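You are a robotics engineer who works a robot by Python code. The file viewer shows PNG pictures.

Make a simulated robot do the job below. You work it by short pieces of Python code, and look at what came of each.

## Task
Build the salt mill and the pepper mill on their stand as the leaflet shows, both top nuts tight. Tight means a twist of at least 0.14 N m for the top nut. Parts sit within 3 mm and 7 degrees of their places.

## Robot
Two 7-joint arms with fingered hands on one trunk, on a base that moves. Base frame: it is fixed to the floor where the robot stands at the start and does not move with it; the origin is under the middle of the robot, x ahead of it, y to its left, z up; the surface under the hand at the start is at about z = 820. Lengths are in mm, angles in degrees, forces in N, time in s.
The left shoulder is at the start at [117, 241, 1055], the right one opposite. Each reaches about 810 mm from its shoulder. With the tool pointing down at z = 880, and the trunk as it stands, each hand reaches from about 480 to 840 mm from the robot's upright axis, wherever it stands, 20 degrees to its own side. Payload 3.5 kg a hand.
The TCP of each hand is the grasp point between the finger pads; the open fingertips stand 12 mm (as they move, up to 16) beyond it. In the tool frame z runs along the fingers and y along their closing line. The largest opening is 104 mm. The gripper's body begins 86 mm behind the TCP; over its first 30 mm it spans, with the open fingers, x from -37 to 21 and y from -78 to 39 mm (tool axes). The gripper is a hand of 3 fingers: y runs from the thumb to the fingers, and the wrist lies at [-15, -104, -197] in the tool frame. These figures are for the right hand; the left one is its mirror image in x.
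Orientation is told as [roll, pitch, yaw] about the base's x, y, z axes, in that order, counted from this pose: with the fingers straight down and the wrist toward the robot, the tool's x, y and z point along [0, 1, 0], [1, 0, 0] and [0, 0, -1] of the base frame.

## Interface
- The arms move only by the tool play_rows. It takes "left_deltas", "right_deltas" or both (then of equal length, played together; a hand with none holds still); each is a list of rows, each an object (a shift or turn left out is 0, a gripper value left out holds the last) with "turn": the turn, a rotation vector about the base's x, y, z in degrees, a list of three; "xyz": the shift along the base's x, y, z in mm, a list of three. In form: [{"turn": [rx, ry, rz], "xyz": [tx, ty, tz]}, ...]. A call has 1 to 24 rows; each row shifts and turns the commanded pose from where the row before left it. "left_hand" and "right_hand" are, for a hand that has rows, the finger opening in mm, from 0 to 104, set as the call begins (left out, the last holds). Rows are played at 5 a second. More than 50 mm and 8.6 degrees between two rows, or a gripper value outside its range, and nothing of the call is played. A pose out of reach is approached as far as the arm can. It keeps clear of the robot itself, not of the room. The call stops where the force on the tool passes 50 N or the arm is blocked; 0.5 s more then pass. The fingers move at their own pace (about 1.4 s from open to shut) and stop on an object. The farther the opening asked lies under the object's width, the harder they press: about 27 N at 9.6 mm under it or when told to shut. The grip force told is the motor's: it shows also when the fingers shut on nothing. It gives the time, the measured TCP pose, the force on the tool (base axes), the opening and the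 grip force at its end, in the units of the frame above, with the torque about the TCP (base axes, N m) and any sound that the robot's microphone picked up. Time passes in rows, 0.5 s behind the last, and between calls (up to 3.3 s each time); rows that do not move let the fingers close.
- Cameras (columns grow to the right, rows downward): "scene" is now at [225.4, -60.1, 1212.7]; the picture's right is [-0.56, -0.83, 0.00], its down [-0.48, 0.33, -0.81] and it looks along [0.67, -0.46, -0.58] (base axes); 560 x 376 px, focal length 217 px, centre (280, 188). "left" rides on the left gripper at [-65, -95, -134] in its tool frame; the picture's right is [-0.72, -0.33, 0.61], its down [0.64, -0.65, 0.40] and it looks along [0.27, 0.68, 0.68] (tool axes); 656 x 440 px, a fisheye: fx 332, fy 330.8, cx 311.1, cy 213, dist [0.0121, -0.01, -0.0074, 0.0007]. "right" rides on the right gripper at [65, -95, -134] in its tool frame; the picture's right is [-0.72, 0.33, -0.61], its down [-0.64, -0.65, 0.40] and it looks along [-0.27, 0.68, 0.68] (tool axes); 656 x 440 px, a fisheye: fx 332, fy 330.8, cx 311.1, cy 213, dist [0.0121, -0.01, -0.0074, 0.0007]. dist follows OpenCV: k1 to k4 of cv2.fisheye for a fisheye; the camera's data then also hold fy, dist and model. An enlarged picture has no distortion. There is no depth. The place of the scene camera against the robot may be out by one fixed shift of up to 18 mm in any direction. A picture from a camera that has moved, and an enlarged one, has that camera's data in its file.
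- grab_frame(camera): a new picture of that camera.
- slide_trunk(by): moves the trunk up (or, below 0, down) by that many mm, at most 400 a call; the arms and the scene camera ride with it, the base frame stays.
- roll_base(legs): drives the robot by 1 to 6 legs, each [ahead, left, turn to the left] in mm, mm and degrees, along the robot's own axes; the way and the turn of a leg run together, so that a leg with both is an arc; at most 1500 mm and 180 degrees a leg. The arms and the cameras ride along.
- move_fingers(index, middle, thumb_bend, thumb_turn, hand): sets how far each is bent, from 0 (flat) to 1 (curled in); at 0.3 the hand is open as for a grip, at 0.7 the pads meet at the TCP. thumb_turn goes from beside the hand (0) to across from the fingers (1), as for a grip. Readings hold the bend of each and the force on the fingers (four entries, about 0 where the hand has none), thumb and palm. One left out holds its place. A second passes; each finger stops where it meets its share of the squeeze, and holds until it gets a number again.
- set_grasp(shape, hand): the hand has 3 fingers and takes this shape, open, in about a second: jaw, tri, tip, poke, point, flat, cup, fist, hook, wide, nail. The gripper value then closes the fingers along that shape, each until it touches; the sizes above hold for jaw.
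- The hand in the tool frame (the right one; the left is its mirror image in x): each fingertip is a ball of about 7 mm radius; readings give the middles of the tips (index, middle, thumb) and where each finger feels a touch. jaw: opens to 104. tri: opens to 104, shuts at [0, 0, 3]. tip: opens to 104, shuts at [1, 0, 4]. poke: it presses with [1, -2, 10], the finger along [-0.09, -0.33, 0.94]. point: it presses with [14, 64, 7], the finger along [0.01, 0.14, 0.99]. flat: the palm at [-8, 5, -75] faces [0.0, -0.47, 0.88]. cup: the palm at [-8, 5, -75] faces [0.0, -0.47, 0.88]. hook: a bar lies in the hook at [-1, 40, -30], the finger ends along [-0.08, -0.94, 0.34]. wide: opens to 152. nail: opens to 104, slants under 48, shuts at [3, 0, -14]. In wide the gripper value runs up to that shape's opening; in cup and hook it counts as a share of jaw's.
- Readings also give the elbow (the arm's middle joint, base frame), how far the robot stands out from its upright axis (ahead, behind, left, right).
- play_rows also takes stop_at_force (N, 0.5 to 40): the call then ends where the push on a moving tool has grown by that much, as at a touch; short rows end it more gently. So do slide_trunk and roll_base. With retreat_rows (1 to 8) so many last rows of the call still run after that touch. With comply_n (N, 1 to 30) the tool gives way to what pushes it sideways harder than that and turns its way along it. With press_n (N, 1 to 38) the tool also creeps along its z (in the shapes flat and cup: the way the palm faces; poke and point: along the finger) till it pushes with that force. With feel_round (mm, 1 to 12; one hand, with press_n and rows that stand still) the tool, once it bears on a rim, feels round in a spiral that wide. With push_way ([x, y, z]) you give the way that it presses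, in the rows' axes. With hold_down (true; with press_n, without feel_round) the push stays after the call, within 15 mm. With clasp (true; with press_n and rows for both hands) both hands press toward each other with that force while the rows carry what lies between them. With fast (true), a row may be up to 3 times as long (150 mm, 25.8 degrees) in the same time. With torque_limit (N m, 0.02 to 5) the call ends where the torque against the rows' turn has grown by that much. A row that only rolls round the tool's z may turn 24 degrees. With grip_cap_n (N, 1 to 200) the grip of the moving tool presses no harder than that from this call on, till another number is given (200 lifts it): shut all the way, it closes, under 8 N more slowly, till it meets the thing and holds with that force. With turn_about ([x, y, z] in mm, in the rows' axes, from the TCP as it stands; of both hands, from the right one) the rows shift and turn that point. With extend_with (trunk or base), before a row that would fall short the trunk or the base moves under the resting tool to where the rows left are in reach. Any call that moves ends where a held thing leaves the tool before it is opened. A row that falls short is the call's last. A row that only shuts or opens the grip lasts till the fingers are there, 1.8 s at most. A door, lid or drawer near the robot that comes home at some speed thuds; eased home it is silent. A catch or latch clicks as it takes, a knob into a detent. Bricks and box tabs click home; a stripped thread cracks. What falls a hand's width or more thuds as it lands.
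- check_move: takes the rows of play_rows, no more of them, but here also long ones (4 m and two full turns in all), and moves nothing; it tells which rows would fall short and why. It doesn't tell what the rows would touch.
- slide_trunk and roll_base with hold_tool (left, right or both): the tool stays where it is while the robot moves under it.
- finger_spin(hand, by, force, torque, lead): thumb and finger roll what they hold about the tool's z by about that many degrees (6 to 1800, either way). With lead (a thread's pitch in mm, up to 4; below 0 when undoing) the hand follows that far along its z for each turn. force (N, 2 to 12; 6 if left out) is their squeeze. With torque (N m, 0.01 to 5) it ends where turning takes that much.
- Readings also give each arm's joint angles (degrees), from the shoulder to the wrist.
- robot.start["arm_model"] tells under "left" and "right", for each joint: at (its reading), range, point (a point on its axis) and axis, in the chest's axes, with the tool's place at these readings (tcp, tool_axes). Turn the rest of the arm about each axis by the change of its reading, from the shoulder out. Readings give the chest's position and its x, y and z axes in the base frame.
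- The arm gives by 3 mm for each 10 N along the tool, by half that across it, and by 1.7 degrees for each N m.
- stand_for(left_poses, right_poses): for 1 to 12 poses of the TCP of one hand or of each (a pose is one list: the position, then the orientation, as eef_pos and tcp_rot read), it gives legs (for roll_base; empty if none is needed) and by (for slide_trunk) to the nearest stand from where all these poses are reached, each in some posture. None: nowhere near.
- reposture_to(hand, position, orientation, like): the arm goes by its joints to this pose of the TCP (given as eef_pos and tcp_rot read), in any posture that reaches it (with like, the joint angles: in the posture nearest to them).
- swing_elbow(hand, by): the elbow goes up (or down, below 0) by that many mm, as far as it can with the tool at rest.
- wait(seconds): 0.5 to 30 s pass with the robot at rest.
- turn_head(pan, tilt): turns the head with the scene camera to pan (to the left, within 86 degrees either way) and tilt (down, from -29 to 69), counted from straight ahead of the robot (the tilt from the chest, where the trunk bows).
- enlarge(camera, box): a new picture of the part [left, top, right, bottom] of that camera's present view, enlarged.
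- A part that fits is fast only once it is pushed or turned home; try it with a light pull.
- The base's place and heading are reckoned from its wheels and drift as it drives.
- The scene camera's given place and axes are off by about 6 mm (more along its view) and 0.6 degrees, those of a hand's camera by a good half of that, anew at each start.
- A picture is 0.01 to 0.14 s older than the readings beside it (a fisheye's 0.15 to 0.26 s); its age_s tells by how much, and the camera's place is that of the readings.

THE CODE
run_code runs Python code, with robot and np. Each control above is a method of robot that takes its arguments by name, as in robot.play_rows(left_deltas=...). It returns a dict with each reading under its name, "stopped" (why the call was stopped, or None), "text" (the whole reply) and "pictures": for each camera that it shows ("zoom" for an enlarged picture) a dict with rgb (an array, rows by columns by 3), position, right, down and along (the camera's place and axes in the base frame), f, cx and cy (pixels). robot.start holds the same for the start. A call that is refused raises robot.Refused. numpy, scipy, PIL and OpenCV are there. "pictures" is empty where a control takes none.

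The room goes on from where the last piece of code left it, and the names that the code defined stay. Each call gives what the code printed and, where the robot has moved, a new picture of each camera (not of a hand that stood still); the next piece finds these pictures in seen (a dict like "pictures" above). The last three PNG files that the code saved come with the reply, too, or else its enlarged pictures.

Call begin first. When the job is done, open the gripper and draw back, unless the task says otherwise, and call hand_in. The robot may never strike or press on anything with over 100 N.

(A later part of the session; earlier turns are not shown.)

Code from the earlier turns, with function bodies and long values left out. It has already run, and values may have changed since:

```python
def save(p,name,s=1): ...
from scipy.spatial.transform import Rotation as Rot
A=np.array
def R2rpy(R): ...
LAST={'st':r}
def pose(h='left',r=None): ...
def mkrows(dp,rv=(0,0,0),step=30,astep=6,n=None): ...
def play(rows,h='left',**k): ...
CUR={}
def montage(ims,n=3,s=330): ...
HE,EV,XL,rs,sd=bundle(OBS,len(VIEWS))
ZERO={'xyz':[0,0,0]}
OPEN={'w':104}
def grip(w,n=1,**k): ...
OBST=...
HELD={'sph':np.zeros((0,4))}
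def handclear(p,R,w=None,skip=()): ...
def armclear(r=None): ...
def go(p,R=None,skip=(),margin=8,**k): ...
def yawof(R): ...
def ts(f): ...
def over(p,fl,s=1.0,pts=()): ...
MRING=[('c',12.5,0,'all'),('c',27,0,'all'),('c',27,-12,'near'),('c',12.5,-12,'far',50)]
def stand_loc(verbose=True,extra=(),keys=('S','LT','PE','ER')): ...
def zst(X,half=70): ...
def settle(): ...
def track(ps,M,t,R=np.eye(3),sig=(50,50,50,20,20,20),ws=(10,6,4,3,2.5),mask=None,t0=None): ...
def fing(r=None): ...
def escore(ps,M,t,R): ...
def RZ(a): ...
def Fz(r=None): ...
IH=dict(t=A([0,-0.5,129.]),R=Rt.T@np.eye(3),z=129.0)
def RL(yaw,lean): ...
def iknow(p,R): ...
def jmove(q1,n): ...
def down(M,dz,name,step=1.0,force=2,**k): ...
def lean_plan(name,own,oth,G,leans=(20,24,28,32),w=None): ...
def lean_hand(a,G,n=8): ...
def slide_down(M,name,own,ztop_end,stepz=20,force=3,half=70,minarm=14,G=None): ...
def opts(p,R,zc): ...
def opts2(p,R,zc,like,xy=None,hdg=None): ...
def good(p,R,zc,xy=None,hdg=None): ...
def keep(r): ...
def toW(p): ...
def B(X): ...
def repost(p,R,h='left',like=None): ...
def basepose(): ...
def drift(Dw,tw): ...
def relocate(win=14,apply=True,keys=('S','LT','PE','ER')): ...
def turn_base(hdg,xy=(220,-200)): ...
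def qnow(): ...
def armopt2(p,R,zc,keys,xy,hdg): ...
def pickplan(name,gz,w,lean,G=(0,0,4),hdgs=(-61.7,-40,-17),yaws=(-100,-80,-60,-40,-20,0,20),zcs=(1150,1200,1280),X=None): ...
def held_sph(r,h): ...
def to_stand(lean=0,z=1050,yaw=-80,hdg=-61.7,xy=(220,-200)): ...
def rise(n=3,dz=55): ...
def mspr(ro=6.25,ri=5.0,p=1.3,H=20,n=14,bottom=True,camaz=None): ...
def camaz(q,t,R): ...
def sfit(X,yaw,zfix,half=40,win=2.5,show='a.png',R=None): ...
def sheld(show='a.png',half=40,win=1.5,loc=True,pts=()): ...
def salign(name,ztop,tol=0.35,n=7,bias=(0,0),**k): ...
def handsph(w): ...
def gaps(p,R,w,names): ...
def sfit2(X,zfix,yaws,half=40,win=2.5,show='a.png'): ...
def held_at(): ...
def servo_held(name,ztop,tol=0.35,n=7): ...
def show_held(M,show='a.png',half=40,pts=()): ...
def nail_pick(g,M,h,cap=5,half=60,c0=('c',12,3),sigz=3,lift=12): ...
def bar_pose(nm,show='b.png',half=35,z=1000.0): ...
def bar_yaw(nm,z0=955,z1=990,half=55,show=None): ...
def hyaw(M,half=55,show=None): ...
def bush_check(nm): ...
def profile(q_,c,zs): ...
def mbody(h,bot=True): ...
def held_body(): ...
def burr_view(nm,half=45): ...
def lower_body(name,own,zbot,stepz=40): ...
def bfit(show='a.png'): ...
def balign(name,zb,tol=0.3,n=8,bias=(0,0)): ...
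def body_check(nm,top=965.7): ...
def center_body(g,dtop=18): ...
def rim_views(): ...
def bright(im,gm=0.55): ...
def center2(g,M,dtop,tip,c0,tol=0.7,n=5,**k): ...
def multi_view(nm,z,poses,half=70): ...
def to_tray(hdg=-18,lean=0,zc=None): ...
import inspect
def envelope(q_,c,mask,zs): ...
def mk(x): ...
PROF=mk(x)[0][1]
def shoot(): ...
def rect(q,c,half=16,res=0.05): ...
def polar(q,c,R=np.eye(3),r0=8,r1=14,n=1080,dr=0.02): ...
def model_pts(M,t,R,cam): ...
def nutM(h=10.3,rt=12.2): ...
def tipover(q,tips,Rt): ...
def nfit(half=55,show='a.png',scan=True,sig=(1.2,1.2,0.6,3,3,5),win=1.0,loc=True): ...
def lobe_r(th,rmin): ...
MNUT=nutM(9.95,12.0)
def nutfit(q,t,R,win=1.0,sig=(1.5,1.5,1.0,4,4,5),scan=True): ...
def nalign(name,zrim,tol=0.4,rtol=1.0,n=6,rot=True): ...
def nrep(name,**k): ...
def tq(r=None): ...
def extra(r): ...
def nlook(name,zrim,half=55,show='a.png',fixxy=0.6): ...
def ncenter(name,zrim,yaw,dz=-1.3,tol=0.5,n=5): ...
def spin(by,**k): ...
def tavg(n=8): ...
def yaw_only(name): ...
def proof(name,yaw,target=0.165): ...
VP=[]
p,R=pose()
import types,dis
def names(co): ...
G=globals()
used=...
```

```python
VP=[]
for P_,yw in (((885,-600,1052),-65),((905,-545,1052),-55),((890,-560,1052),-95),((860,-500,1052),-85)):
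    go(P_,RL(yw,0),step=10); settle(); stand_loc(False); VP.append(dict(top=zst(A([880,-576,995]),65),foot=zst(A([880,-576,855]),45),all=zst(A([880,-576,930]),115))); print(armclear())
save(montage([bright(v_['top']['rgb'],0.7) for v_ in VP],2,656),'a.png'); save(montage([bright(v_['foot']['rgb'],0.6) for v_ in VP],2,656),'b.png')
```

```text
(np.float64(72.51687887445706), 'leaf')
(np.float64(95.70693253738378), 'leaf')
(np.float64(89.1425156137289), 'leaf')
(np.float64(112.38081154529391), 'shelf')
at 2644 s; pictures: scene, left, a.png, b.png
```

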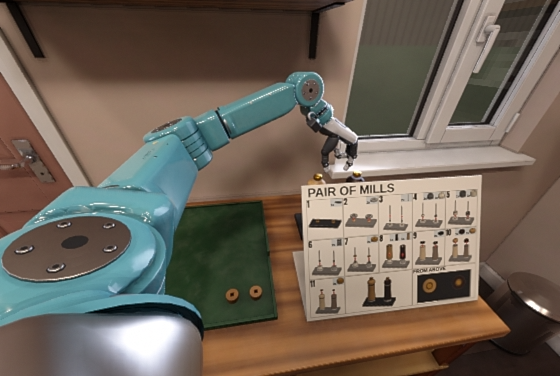

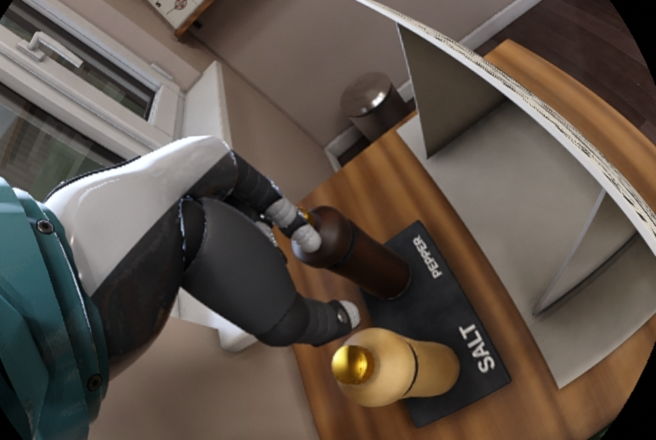

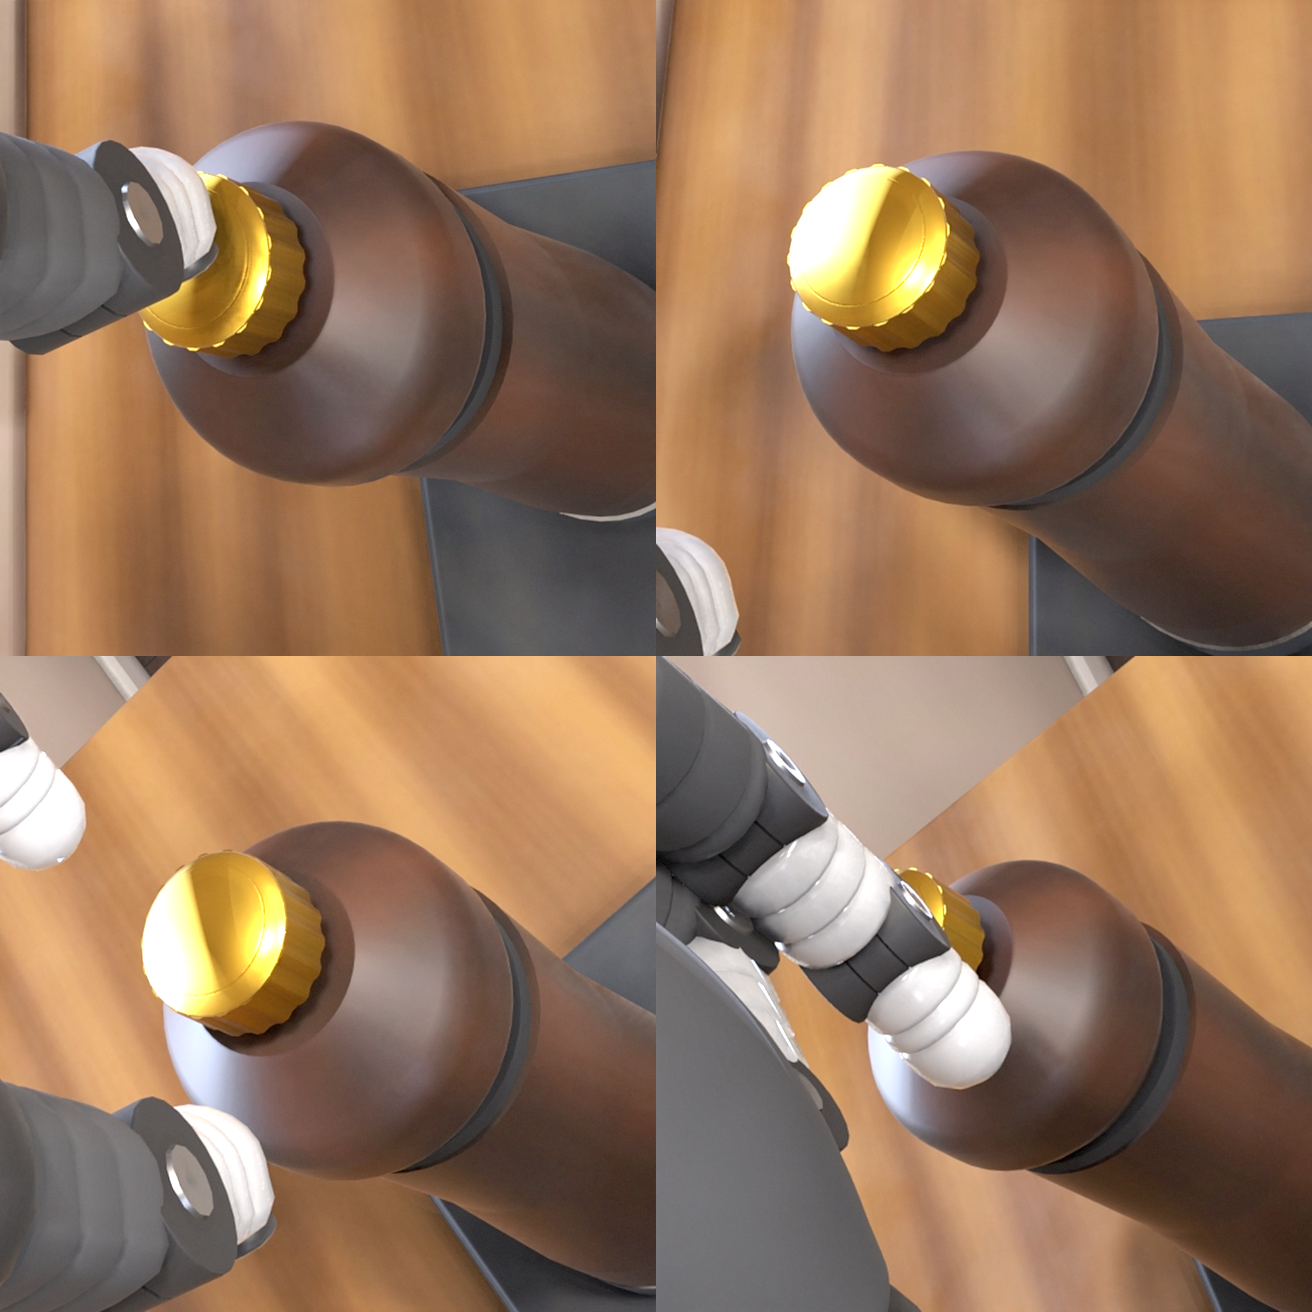

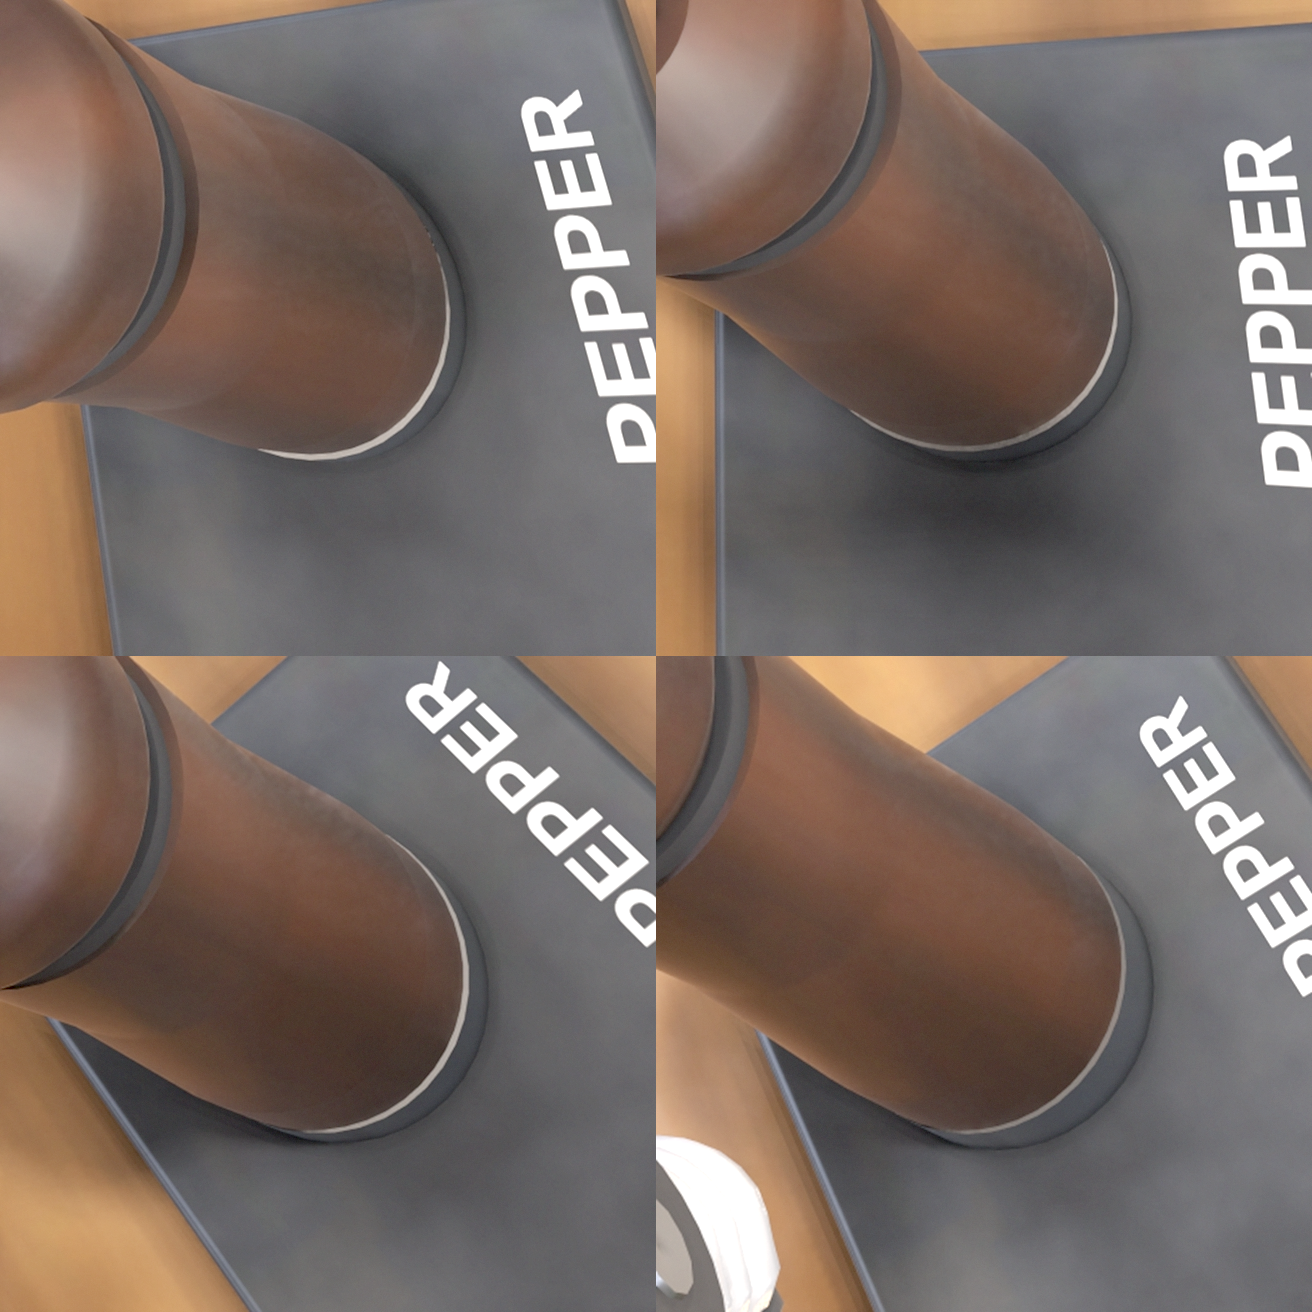

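```python
print(MRING)
def mill_check(nm,VV,show=True):
    X=XL[nm][:2]; out={}
    tops=[v_['top'] for v_ in VV if v_['top'] is not None]; feet=[v_['foot'] for v_ in VV if v_['foot'] is not None]
    def best(qs,M,z,sig,win=2.0,R=np.eye(3),ws=(6,4,3,2.5)):
        gr=np.arange(-win,win+.01,0.5); _,a,b=max((escore(qs,M,A([X[0]+a,X[1]+b,z]),R),a,b) for a in gr for b in gr)
        return track(qs,M,A([X[0]+a,X[1]+b,z]),R,sig=sig,ws=ws)
    out['head']=best(tops,[('rev',PROF),('c',14,0,'near',70)],1002.4,(3,3,3,3,3,0.01),win=3)
    h=out['head']['t']; Mc=[('c',12.05,0,'all'),('c',12.05,-9.95,'near',70)]
    out['nut']=max((track(tops,MNUT,h+A([0,0,14]),RZ(c),sig=(2,2,2,3,3,5),ws=(5,3,2.5)) for c in np.arange(-10,10,4.)),key=lambda g_:g_['inl'])
    out['bodytop']=best(tops,[('c',25,0,'near',55)],965.3,(3,3,0.3,.1,.1,0.01),ws=(4,3,2.5))
    out['ringfoot']=best(feet,[('c',27,0,'near',60)],RINGZ,(3,3,0.3,.1,.1,0.01),ws=(4,3,2.5))
    for k,g_ in out.items(): print(nm,k,g_['t']-A([*X,0]),'lean',np.degrees(g_['R'][:2,2]),'yaw %.1f inl %.2f'%(yawof(g_['R']),g_['inl']))
    if show:
        save(montage([over(dict(q_,rgb=bright(q_['rgb'],0.7)),[out['head'],out['nut'],out['bodytop']]) for q_ in tops[:4]],2,656),'a.png')
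        save(montage([over(dict(q_,rgb=bright(q_['rgb'],0.6)),[out['ringfoot'],dict(M=[('c',27,0,'near',80)],t=A([*X,852.]),R=np.eye(3))]) for q_ in feet[:4]],2,656),'b.png')
    return out
print(XL['S'],XL['PE']); RINGZ=XL['PE'][2]
oP=mill_check('pep',VP)
```

```text
[('c', 12.5, 0, 'all'), ('c', 27, 0, 'all'), ('c', 27, -12, 'near'), ('c', 12.5, -12, 'far', 50)]
[ 831.1  -441.85  840.39] [ 832.37 -562.48  840.37]
pep head [   2.37    0.17 1002.76] lean [ 0.1  -0.13] yaw 0.0 inl 0.55
pep nut [   2.64    0.06 1017.83] lean [ 1.69 -0.51] yaw 3.8 inl 0.51
pep bodytop [  0.61  -0.26 965.7 ] lean [ 0.01 -0.  ] yaw 0.0 inl 0.80
pep ringfoot [  0.31   0.41 840.12] lean [-0.    0.01] yaw 0.0 inl 0.85
at 2644 s; pictures: a.png, b.png
```

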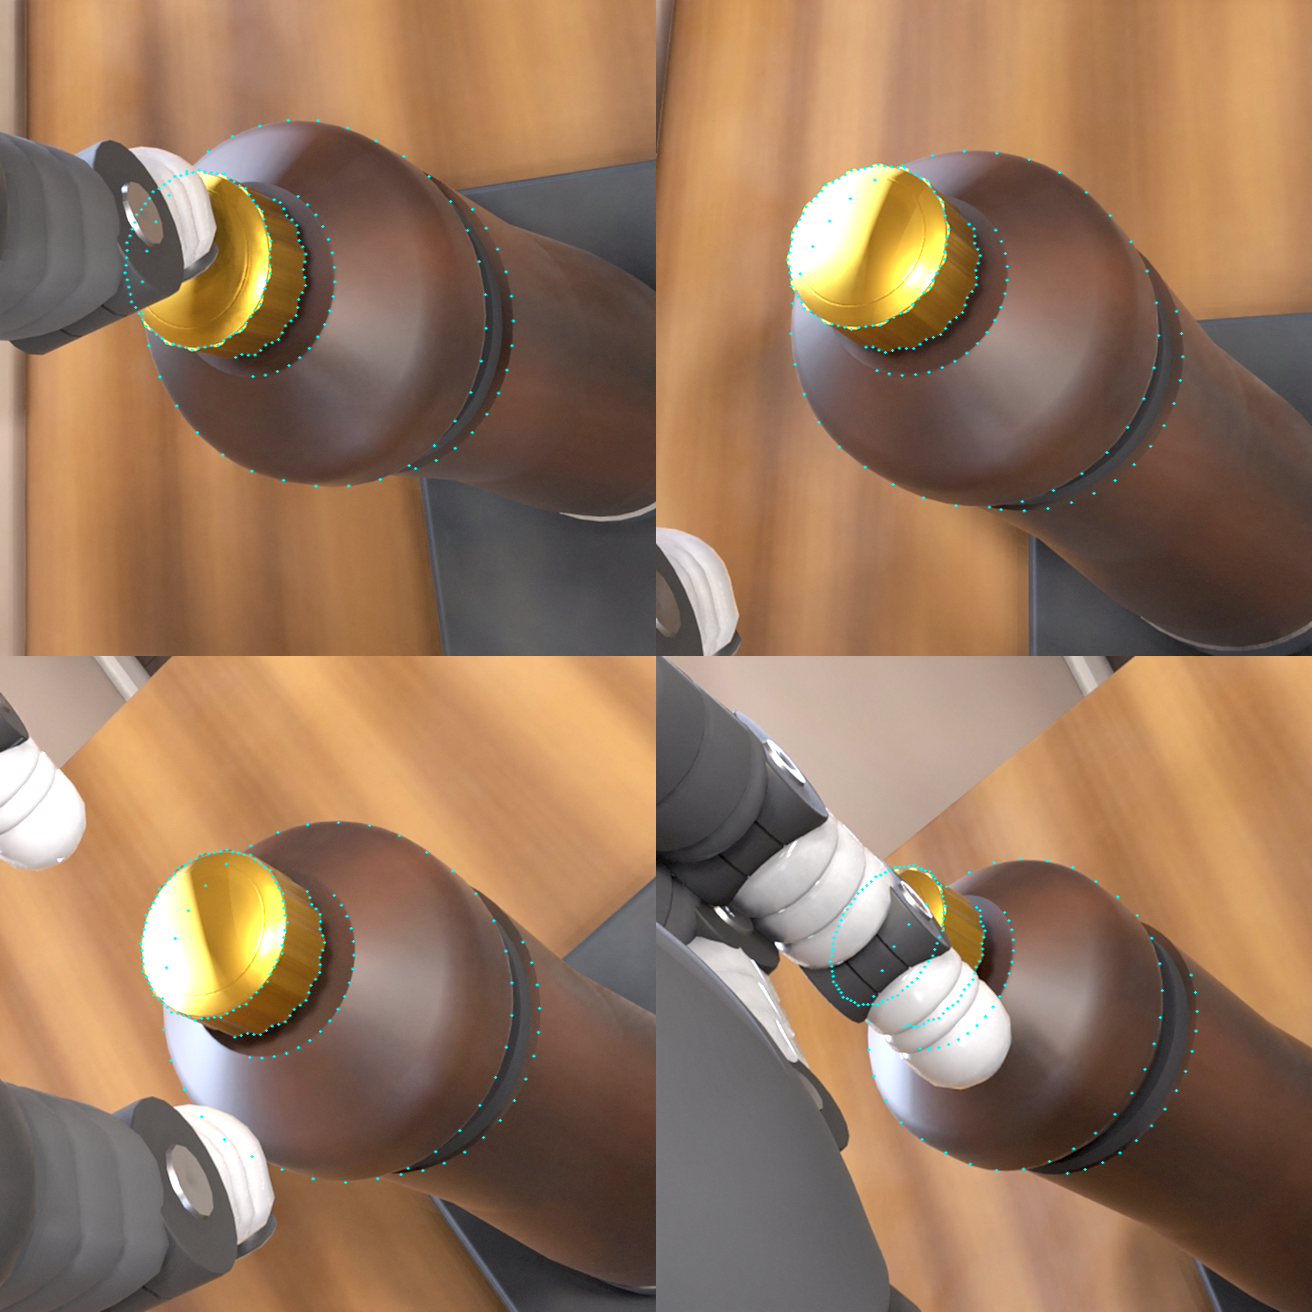

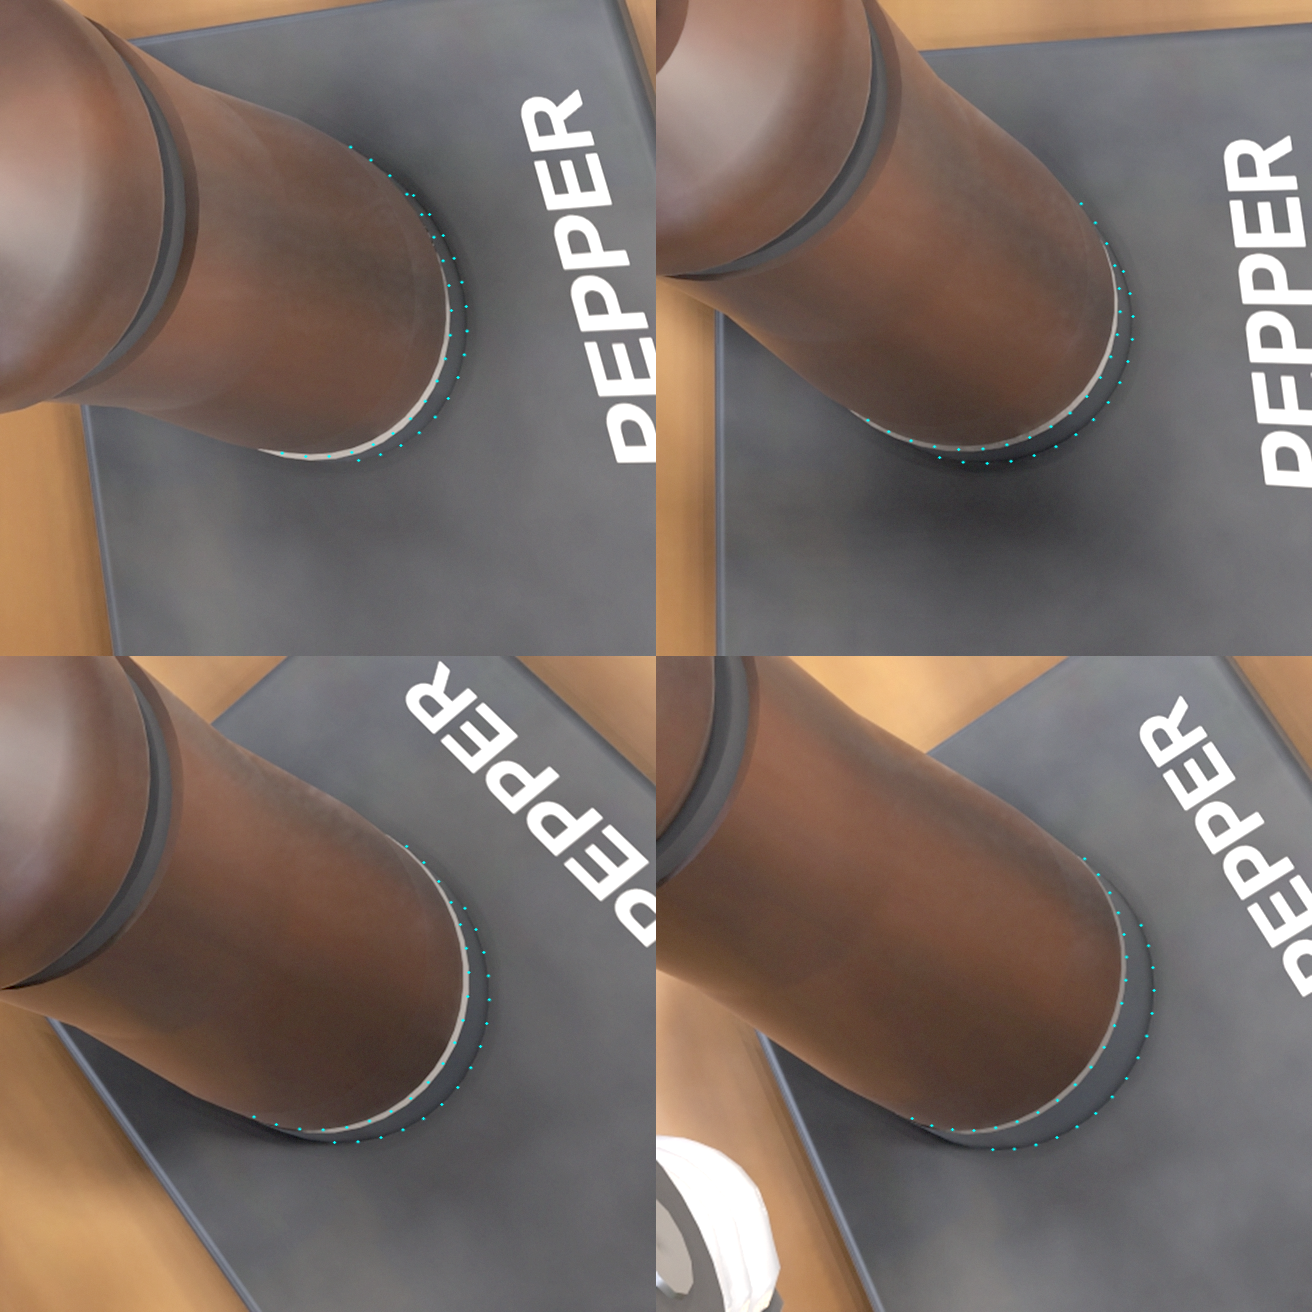

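```python
go((880,-570,1054),RL(-55,0),step=10); print(qnow(),armclear())
keep(robot.set_grasp(shape='tri',hand='left')); OPEN['shape']='tri'; grip(40,2); fing()
XL['nP']=A([*oP['nut']['t'][:2],1016]); print(XL['nP'])
def ncenter(name,zrim,yaw,dz=-1.3,tol=0.5,n=5,off=(-0.5,-0.4)):
    Rw=RL(yaw,0)
    for it in range(n):
        settle(); stand_loc(False); want=A([*XL[name][:2],zrim+dz])-Rw@A([*off,0]); e=CUR['pt']-want; rv=Rot.from_matrix(Rw@CUR['Rt'].T).as_rotvec(degrees=True); print('  tcp err',e,'rot',rv)
        if (np.hypot(*e[:2])<tol and abs(e[2])<0.8 and np.abs(rv[:2]).max()<0.7 and abs(rv[2])<3) or it==n-1: break
        if np.abs(rv[:2]).max()>0.7 or abs(rv[2])>3: r=play(mkrows(-e,rv,step=2,astep=4),stop_at_force=3)
        else: r=play(mkrows(-e*(0.7 if np.linalg.norm(e)<1.2 else 1),step=2),stop_at_force=3)
        if r['stopped']: raise RuntimeError('touch')
ncenter('nP',1040,-55,n=2,off=(0,-1.2)); ncenter('nP',1017.3,-55,dz=-1.2,n=5,off=(0,-1.2)); g=nlook('nP',1017.3); fing(); print(armclear())
```

```text
[ 90.1  56.1 -64.2  77.1  64.9 -74.4  26.5] (np.float64(85.29193053817994), 'leaf')
w 40.3 gf 0.0 [[-8.9, 26.5, 4.1], [8.7, 26.5, 4.1], [-0.2, -27.4, 2.6]] [0.0, 0.1, 0.0, 0.0, 0.0, 0.0] F [ 0.7  -0.34  0.  ]
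[ 882.45 -576.31 1016.  ]
  tcp err [-2.84  8.91 16.11] rot [-0.11 -0.1  -0.32]
  tcp err [-0.21  0.44 -0.77] rot [-0.25 -0.06 -0.34]
  tcp err [-0.1   0.54 22.06] rot [-0.24 -0.06 -0.37]
  tcp err [-0.51  1.07  0.56] rot [-0.16 -0.1  -0.35]
  tcp err [ 0.43 -0.02 -1.23] rot [-0.09 -0.11 -0.37]
  tcp err [ 0.63 -0.04  0.51] rot [-0.15 -0.18 -0.33]
  tcp err [-0.53 -0.24 -1.24] rot [-0.14 -0.12 -0.26]
nut rim [   0.37   -0.6  1016.45] lean [ 0.95 -0.01] yaw 4.1 inl 0.83 in tool [ 0.53 -0.39 -1.6 ] rpy [ -0.02   0.18 -54.74]
w 40.3 gf 0.1 [[-8.9, 26.5, 4.1], [8.7, 26.5, 4.1], [0.2, -27.5, 2.7]] [0.0, 0.0, 0.0, 0.0, 0.1, 0.1] F [-0.7   0.34 -0.5 ]
(np.float64(61.14260720636687), 'leaf')
at 2660 s; pictures: scene, left, a.png
```

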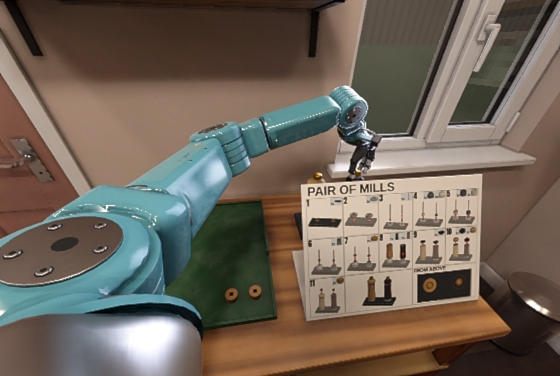

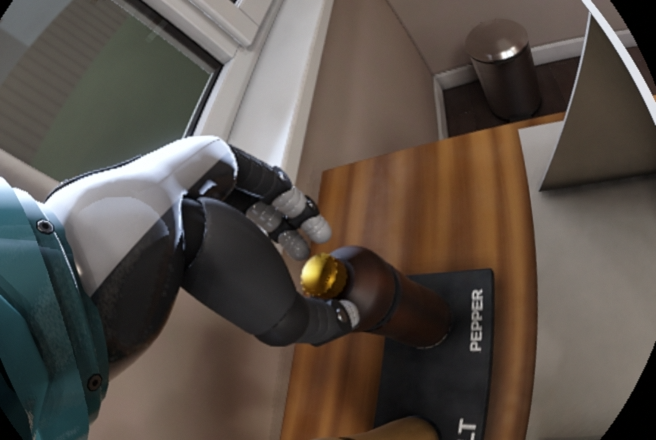

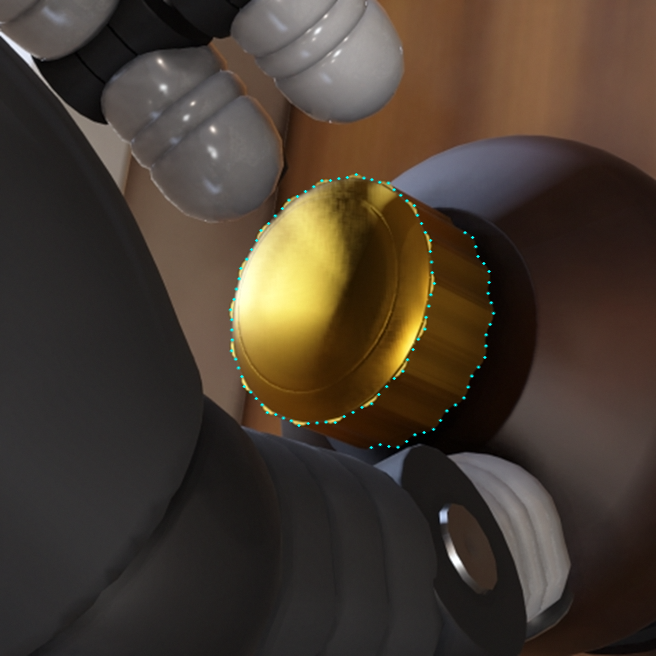

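```python
r=grip(0,1,grip_cap_n=8)
for k in range(8):
    r=settle()
    if r['left_gripper_force']>7: break
fing(); print(r['left_touch']); g=nlook('nP',1016.5,show=None,fixxy=1.5); IH.update(t=CUR['Rt'].T@(g['t']-CUR['pt']),R=CUR['Rt'].T@g['R'])
for it in range(4):
    e=g['t']-A([*XL['pep'][:2],0]); e[2]=0; print('off axis',e,'F',Fz())
    if np.linalg.norm(e)<0.5: break
    r=play(mkrows(-e*0.9,step=0.6),stop_at_force=4); settle(); g=nfit(show=None,sig=(1.2,1.2,0.3,3,3,5))
g=nrep('pep',sig=(1.2,1.2,0.3,3,3,5)); fing()
```

```text
w 16.2 gf 7.6 [[-7.8, 13.4, 3.3], [8.9, 14.8, 3.4], [-1.2, -17.1, 2.7]] [4.3, 3.5, 0.1, 0.1, 6.8, 0.0] F [0.7  0.64 0.5 ]
[[-5.3, 9.2, 4.9], [6.9, 11.0, 2.6], [-0.2, -12.1, 2.6]]
nut rim [   0.24   -0.18 1016.54] lean [0.95 0.25] yaw 4.5 inl 0.51 in tool [ 0.69 -0.86 -1.73] rpy [ -0.02   0.19 -54.76]
off axis [ 2.88 -0.12  0.  ] F [0.7  0.64 0.5 ]
off axis [ 0.48 -0.71  0.  ] F [ 0.55  0.47 -0.7 ]
off axis [-0.09  0.62  0.  ] F [ 0.17 -0.14 -0.3 ]
off axis [-0.14  0.6   0.  ] F [ 0.31 -0.19 -0.1 ]
bottom [  -0.82   -0.51 1004.99] lean [1.63 0.14] yaw 3.4 inl 0.50 F [ 1.11 -0.27 -0.9 ] ih [ 0.91 -1.14 -1.99] TCP [ 879.3  -578.3  1016.99]
w 16.8 gf 6.0 [[-9.3, 13.4, 3.9], [9.1, 15.3, 4.6], [-0.2, -17.7, 2.8]] [2.3, 2.6, 0.1, 0.0, 4.6, 0.1] F [ 1.11 -0.27 -0.9 ]
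at 2672 s; pictures: scene, left, a.png
```

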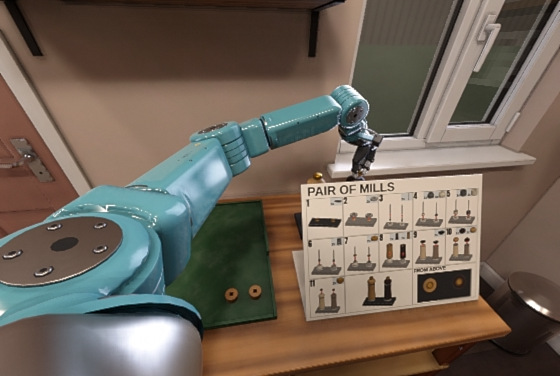

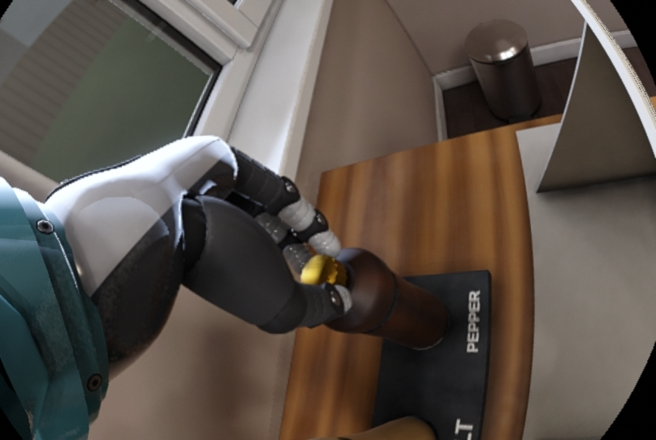

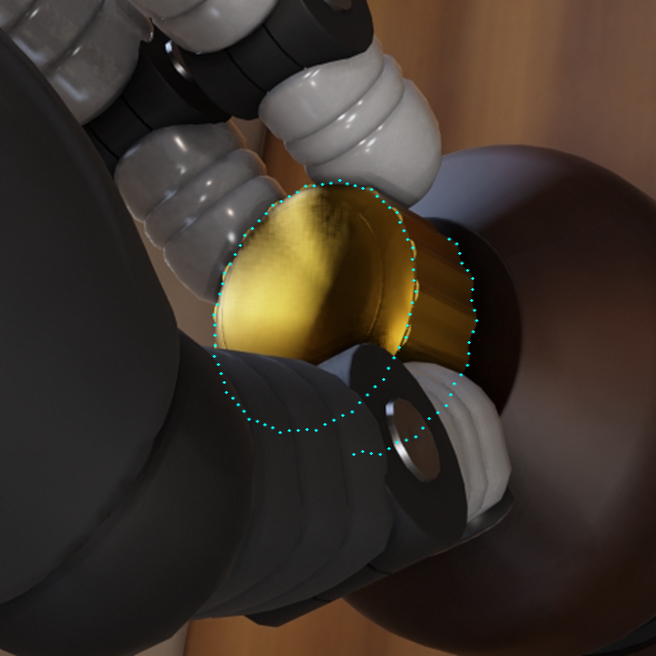

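```python
r=play(mkrows((0,0,-3),step=0.5),stop_at_force=2); settle(); g=nrep('pep',sig=(1.2,1.2,0.3,3,3,5),show=None)
r=keep(robot.play_rows(left_deltas=[ZERO]*6,press_n=2.5)); print(r['left_mean force']); g=nrep('pep',sig=(1.2,1.2,0.3,3,3,5)); fing()
q1=zst(A([880,-576,930]),120); gg=track(q1,[('rev',PROF)],A([880,-576.4,1002.4]),np.eye(3),sig=(2,2,2,1,1,0.01),ws=(8,6,4,3)); print(ts(gg)); save(over(dict(q1,rgb=bright(q1['rgb'],0.7)),[gg]),'b.png')
```

```text
!! stopped in row 6 (left hand): the force on the tool changed by as much as was asked; the commanded pose now lies on the row's line, as far along as the tool got []
bottom [  -0.25   -1.3  1003.37] lean [1.6  0.24] yaw 4.3 inl 0.47 F [0.01 0.22 0.9 ] ih [ 0.88 -0.48 -2.04] TCP [ 879.51 -578.51 1015.33]
[-0.12, -0.1, 2.07]
bottom [  -0.16   -1.42 1003.2 ] lean [0.84 0.81] yaw 4.2 inl 0.44 F [0.31 0.03 2.2 ] ih [ 1.08 -0.45 -2.19] TCP [ 879.23 -578.58 1015.01]
w 16.4 gf 7.7 [[-9.3, 13.4, 3.9], [9.1, 15.3, 4.6], [-1.6, -17.0, 2.9]] [3.6, 4.4, 0.0, 0.0, 7.4, 0.1] F [0.31 0.03 2.2 ]
t [ 880.02 -577.53 1001.64] axis-lean(u,v) [-0.58  0.28] yaw 0.0 inl 0.64 rms 0.30 sd [0.27 0.27 0.44 0.78 0.74 0.01]
at 2676 s; pictures: scene, a.png, b.png
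```

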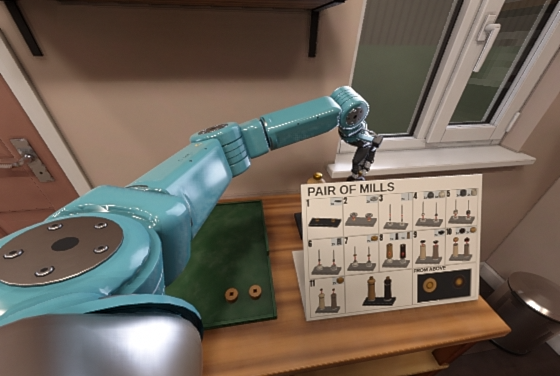

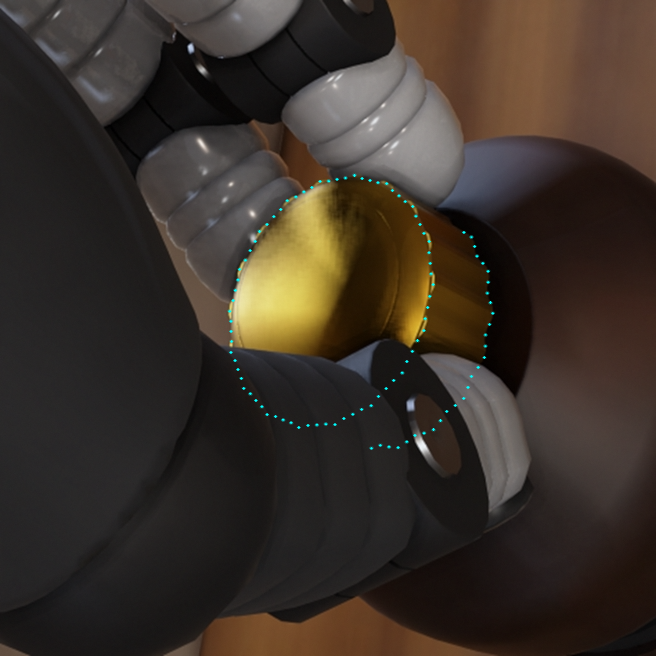

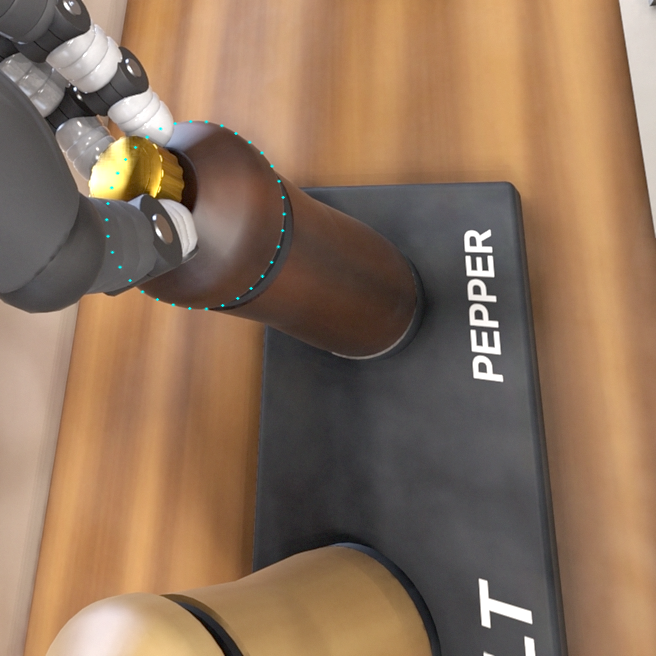

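```python
play(mkrows((0,1.0,0.3),step=0.6),stop_at_force=3); settle()
kn=dict(sig=(1.2,1.2,0.3,3,3,5))
for cap in (14,20):
    grip(0,1,grip_cap_n=cap); settle(); settle(); fing(); print(LAST['st']['left_touch']); g=nrep('pep',**kn)
    if abs(IH['t'][0])>3: break
T0=tavg(6); fing()
```

```text
w 16.8 gf 13.7 [[-8.7, 12.9, 3.8], [9.6, 15.1, 2.9], [0.4, -16.4, 3.5]] [7.0, 7.7, 0.0, 0.0, 12.8, 0.0] F [ 0.02 -0.76  2.1 ]
[[-6.2, 9.4, 3.3], [6.9, 10.9, 3.0], [1.2, -11.1, 2.0]]
bottom [   0.39   -0.24 1002.93] lean [0.22 0.01] yaw 3.5 inl 0.50 F [ 0.02 -0.76  2.1 ] ih [ 1.41 -0.   -2.15] TCP [ 879.11 -577.42 1014.78]
w 16.6 gf 13.6 [[-9.3, 11.8, 4.6], [8.5, 15.3, 3.6], [0.6, -16.6, 2.6]] [7.0, 7.8, 0.0, 0.0, 12.9, 0.1] F [ 0.02 -0.54  2.  ]
[[-6.0, 8.7, 3.8], [6.3, 10.9, 4.2], [-0.5, -11.6, 2.5]]
bottom [   0.3    -0.22 1002.94] lean [0.12 0.06] yaw 2.2 inl 0.50 F [ 0.02 -0.54  2.  ] ih [ 1.29 -0.12 -2.13] TCP [ 879.15 -577.41 1014.81]
Tz -0.025 +- 0.012 Txy [-0.03 -0.  ] F [-0.11 -0.4   1.68]
w 16.6 gf 14.1 [[-9.3, 11.8, 4.6], [8.5, 15.3, 3.6], [0.6, -16.6, 2.6]] [7.1, 7.7, 0.0, 0.0, 12.9, 0.0] F [-0.35 -0.93  2.  ]
at 2684 s; pictures: scene, a.png
```

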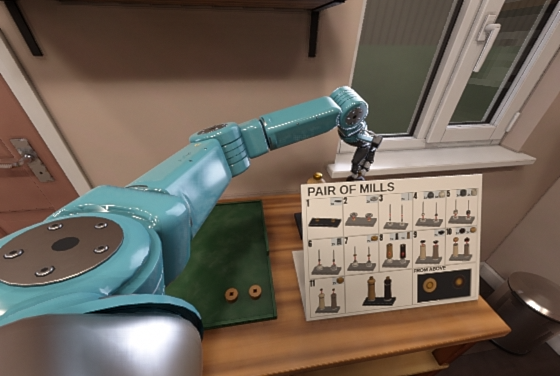

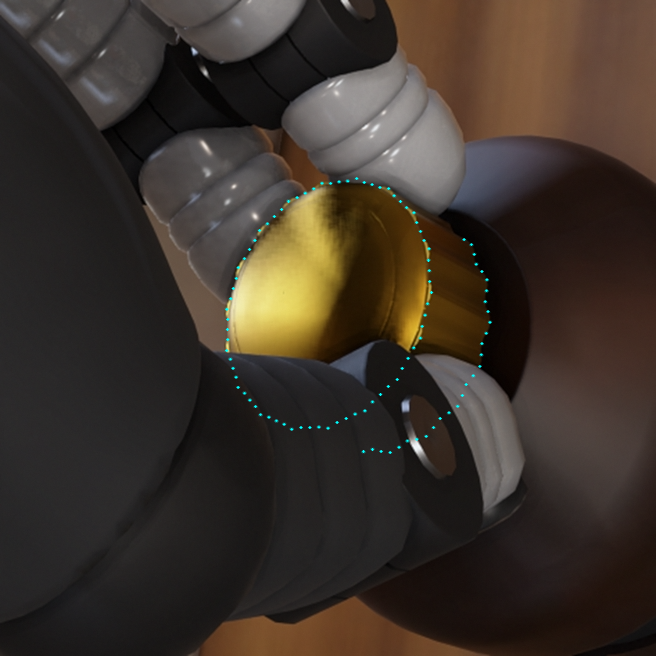

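```python
def tstep(a,name='pep'):
    c=CUR['Rt']@IH['t']
    r=keep(robot.play_rows(left_deltas=mkrows((0,0,0),(0,0,-a),n=int(max(3,a*1.3))),turn_about=[float(x_) for x_ in B(c)],torque_limit=0.15)); print(r['stopped'],[l for l in extra(r) if 'allow' not in l],r['left_tcp_rot'],'w',r['left_grip_width'],'gf',r['left_gripper_force'],r['left_finger forces'])
    T=tavg(6); g=nrep(name,**kn); return T,g
for k in range(4):
    T,g=tstep(4)
    if T>0.13 or abs(IH['t'][0])>3 or g['inl']<0.35: break
```

```text
None [] [  0.    -0.1  -83.71] w 16.7 gf 17.5 [7.5, 7.9, 0.0, 0.0, 13.1, 0.1]
Tz 0.017 +- 0.006 Txy [-0.03 -0.  ] F [ 0.11 -0.32  2.4 ]
bottom [  -0.29    0.59 1003.22] lean [-0.01  0.13] yaw 0.6 inl 0.50 F [0.5  0.12 2.4 ] ih [ 1.23 -0.   -2.23] TCP [ 878.48 -576.39 1014.99]
None [] [  0.1    0.2  -87.41] w 16.1 gf 19.9 [10.4, 12.0, 0.0, 0.0, 18.0, 0.1]
Tz 0.068 +- 0.006 Txy [-0.05 -0.01] F [ 0.33 -0.56  2.08]
bottom [  -0.36    0.61 1003.41] lean [1.17 0.02] yaw -4.8 inl 0.40 F [ 0.29 -0.64  1.7 ] ih [ 1.55 -0.25 -2.41] TCP [ 878.48 -576.68 1015.  ]
None [] [  0.     0.1  -91.41] w 15.5 gf 20.2 [9.4, 11.4, 0.0, 0.0, 18.8, 0.1]
Tz 0.080 +- 0.010 Txy [-0.03  0.01] F [-0.02 -0.19 -0.08]
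bottom [  -0.43    0.56 1003.87] lean [1.62 0.49] yaw -3.6 inl 0.47 F [ 0.79 -0.52  0.4 ] ih [ 1.35 -0.89 -2.71] TCP [ 878.89 -577.04 1015.15]
None [] [  0.    -0.1  -95.31] w 15.2 gf 20.2 [6.0, 12.7, 0.0, 0.1, 17.5, 0.0]
Tz 0.080 +- 0.012 Txy [-0.02 -0.03] F [-0.58 -0.01  2.53]
bottom [   1.13    0.4  1003.51] lean [0.71 0.2 ] yaw -3.4 inl 0.44 F [-0.31  0.19  2.4 ] ih [ 2.96 -0.12 -2.59] TCP [ 878.37 -577.04 1014.91]
at 2702 s; pictures: scene, left, a.png
```

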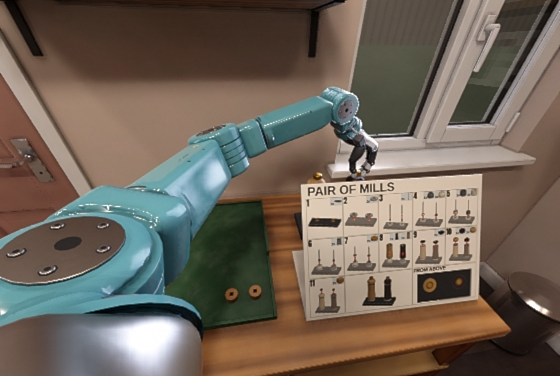

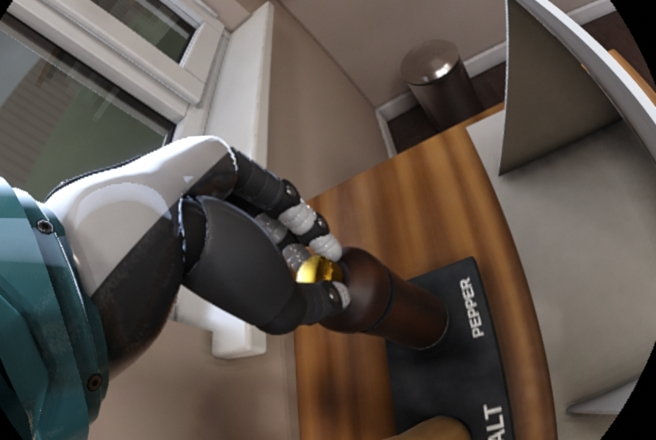

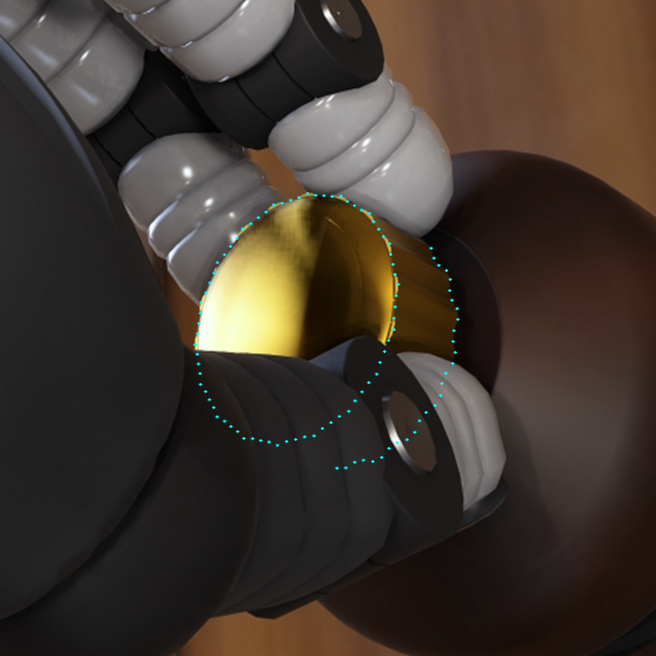

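```python
r=grip(40,3); settle(); print(extra(r)); XL['nP']=A([*XL['pep'][:2],1016]); g=nlook('nP',1016.5,show=None,fixxy=1.5)
r=play(mkrows((0,0,38),step=4),stop_at_force=3)
keep(robot.set_grasp(shape='tip',hand='left')); OPEN['shape']='tip'; grip(36,2); fing()
go((895,-560,1052),RL(-55,0),step=8); settle(); stand_loc(False); VP=[dict(top=zst(A([880,-576,995]),65),foot=zst(A([880,-576,855]),45))]
go((890,-560,1052),RL(-90,0),step=8); settle(); stand_loc(False); VP.append(dict(top=zst(A([880,-576,995]),65),foot=zst(A([880,-576,855]),45)))
oP=mill_check('pep',VP)
```

```text
["left joints allow a turn about the tool's z of: [40.0, -110.0]"]
nut rim [   1.22    0.25 1017.3 ] lean [0.46 0.15] yaw -1.5 inl 0.84 in tool [ 2.72  0.01 -3.39] rpy [  0.08  -0.09 -70.44]
w 35.4 gf 0.1 [[-0.6, 24.9, 3.5], [9.9, -3.8, -47.3], [0.4, -26.1, 3.0]] [0.0, 0.1, 0.0, 0.0, 0.1, 0.1] F [-0.48  0.33 -0.4 ]
pep head [   1.41    0.3  1002.4 ] lean [ 0.11 -0.21] yaw -0.0 inl 0.77
pep nut [   1.51    0.29 1017.25] lean [ 1.06 -0.57] yaw -1.4 inl 0.76
pep bodytop [  0.78  -0.46 965.38] lean [-0. -0.] yaw 0.0 inl 0.74
pep ringfoot [  0.25   0.51 840.36] lean [ 0. -0.] yaw -0.0 inl 0.78
at 2715 s; pictures: scene, left, a.png, b.png
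```

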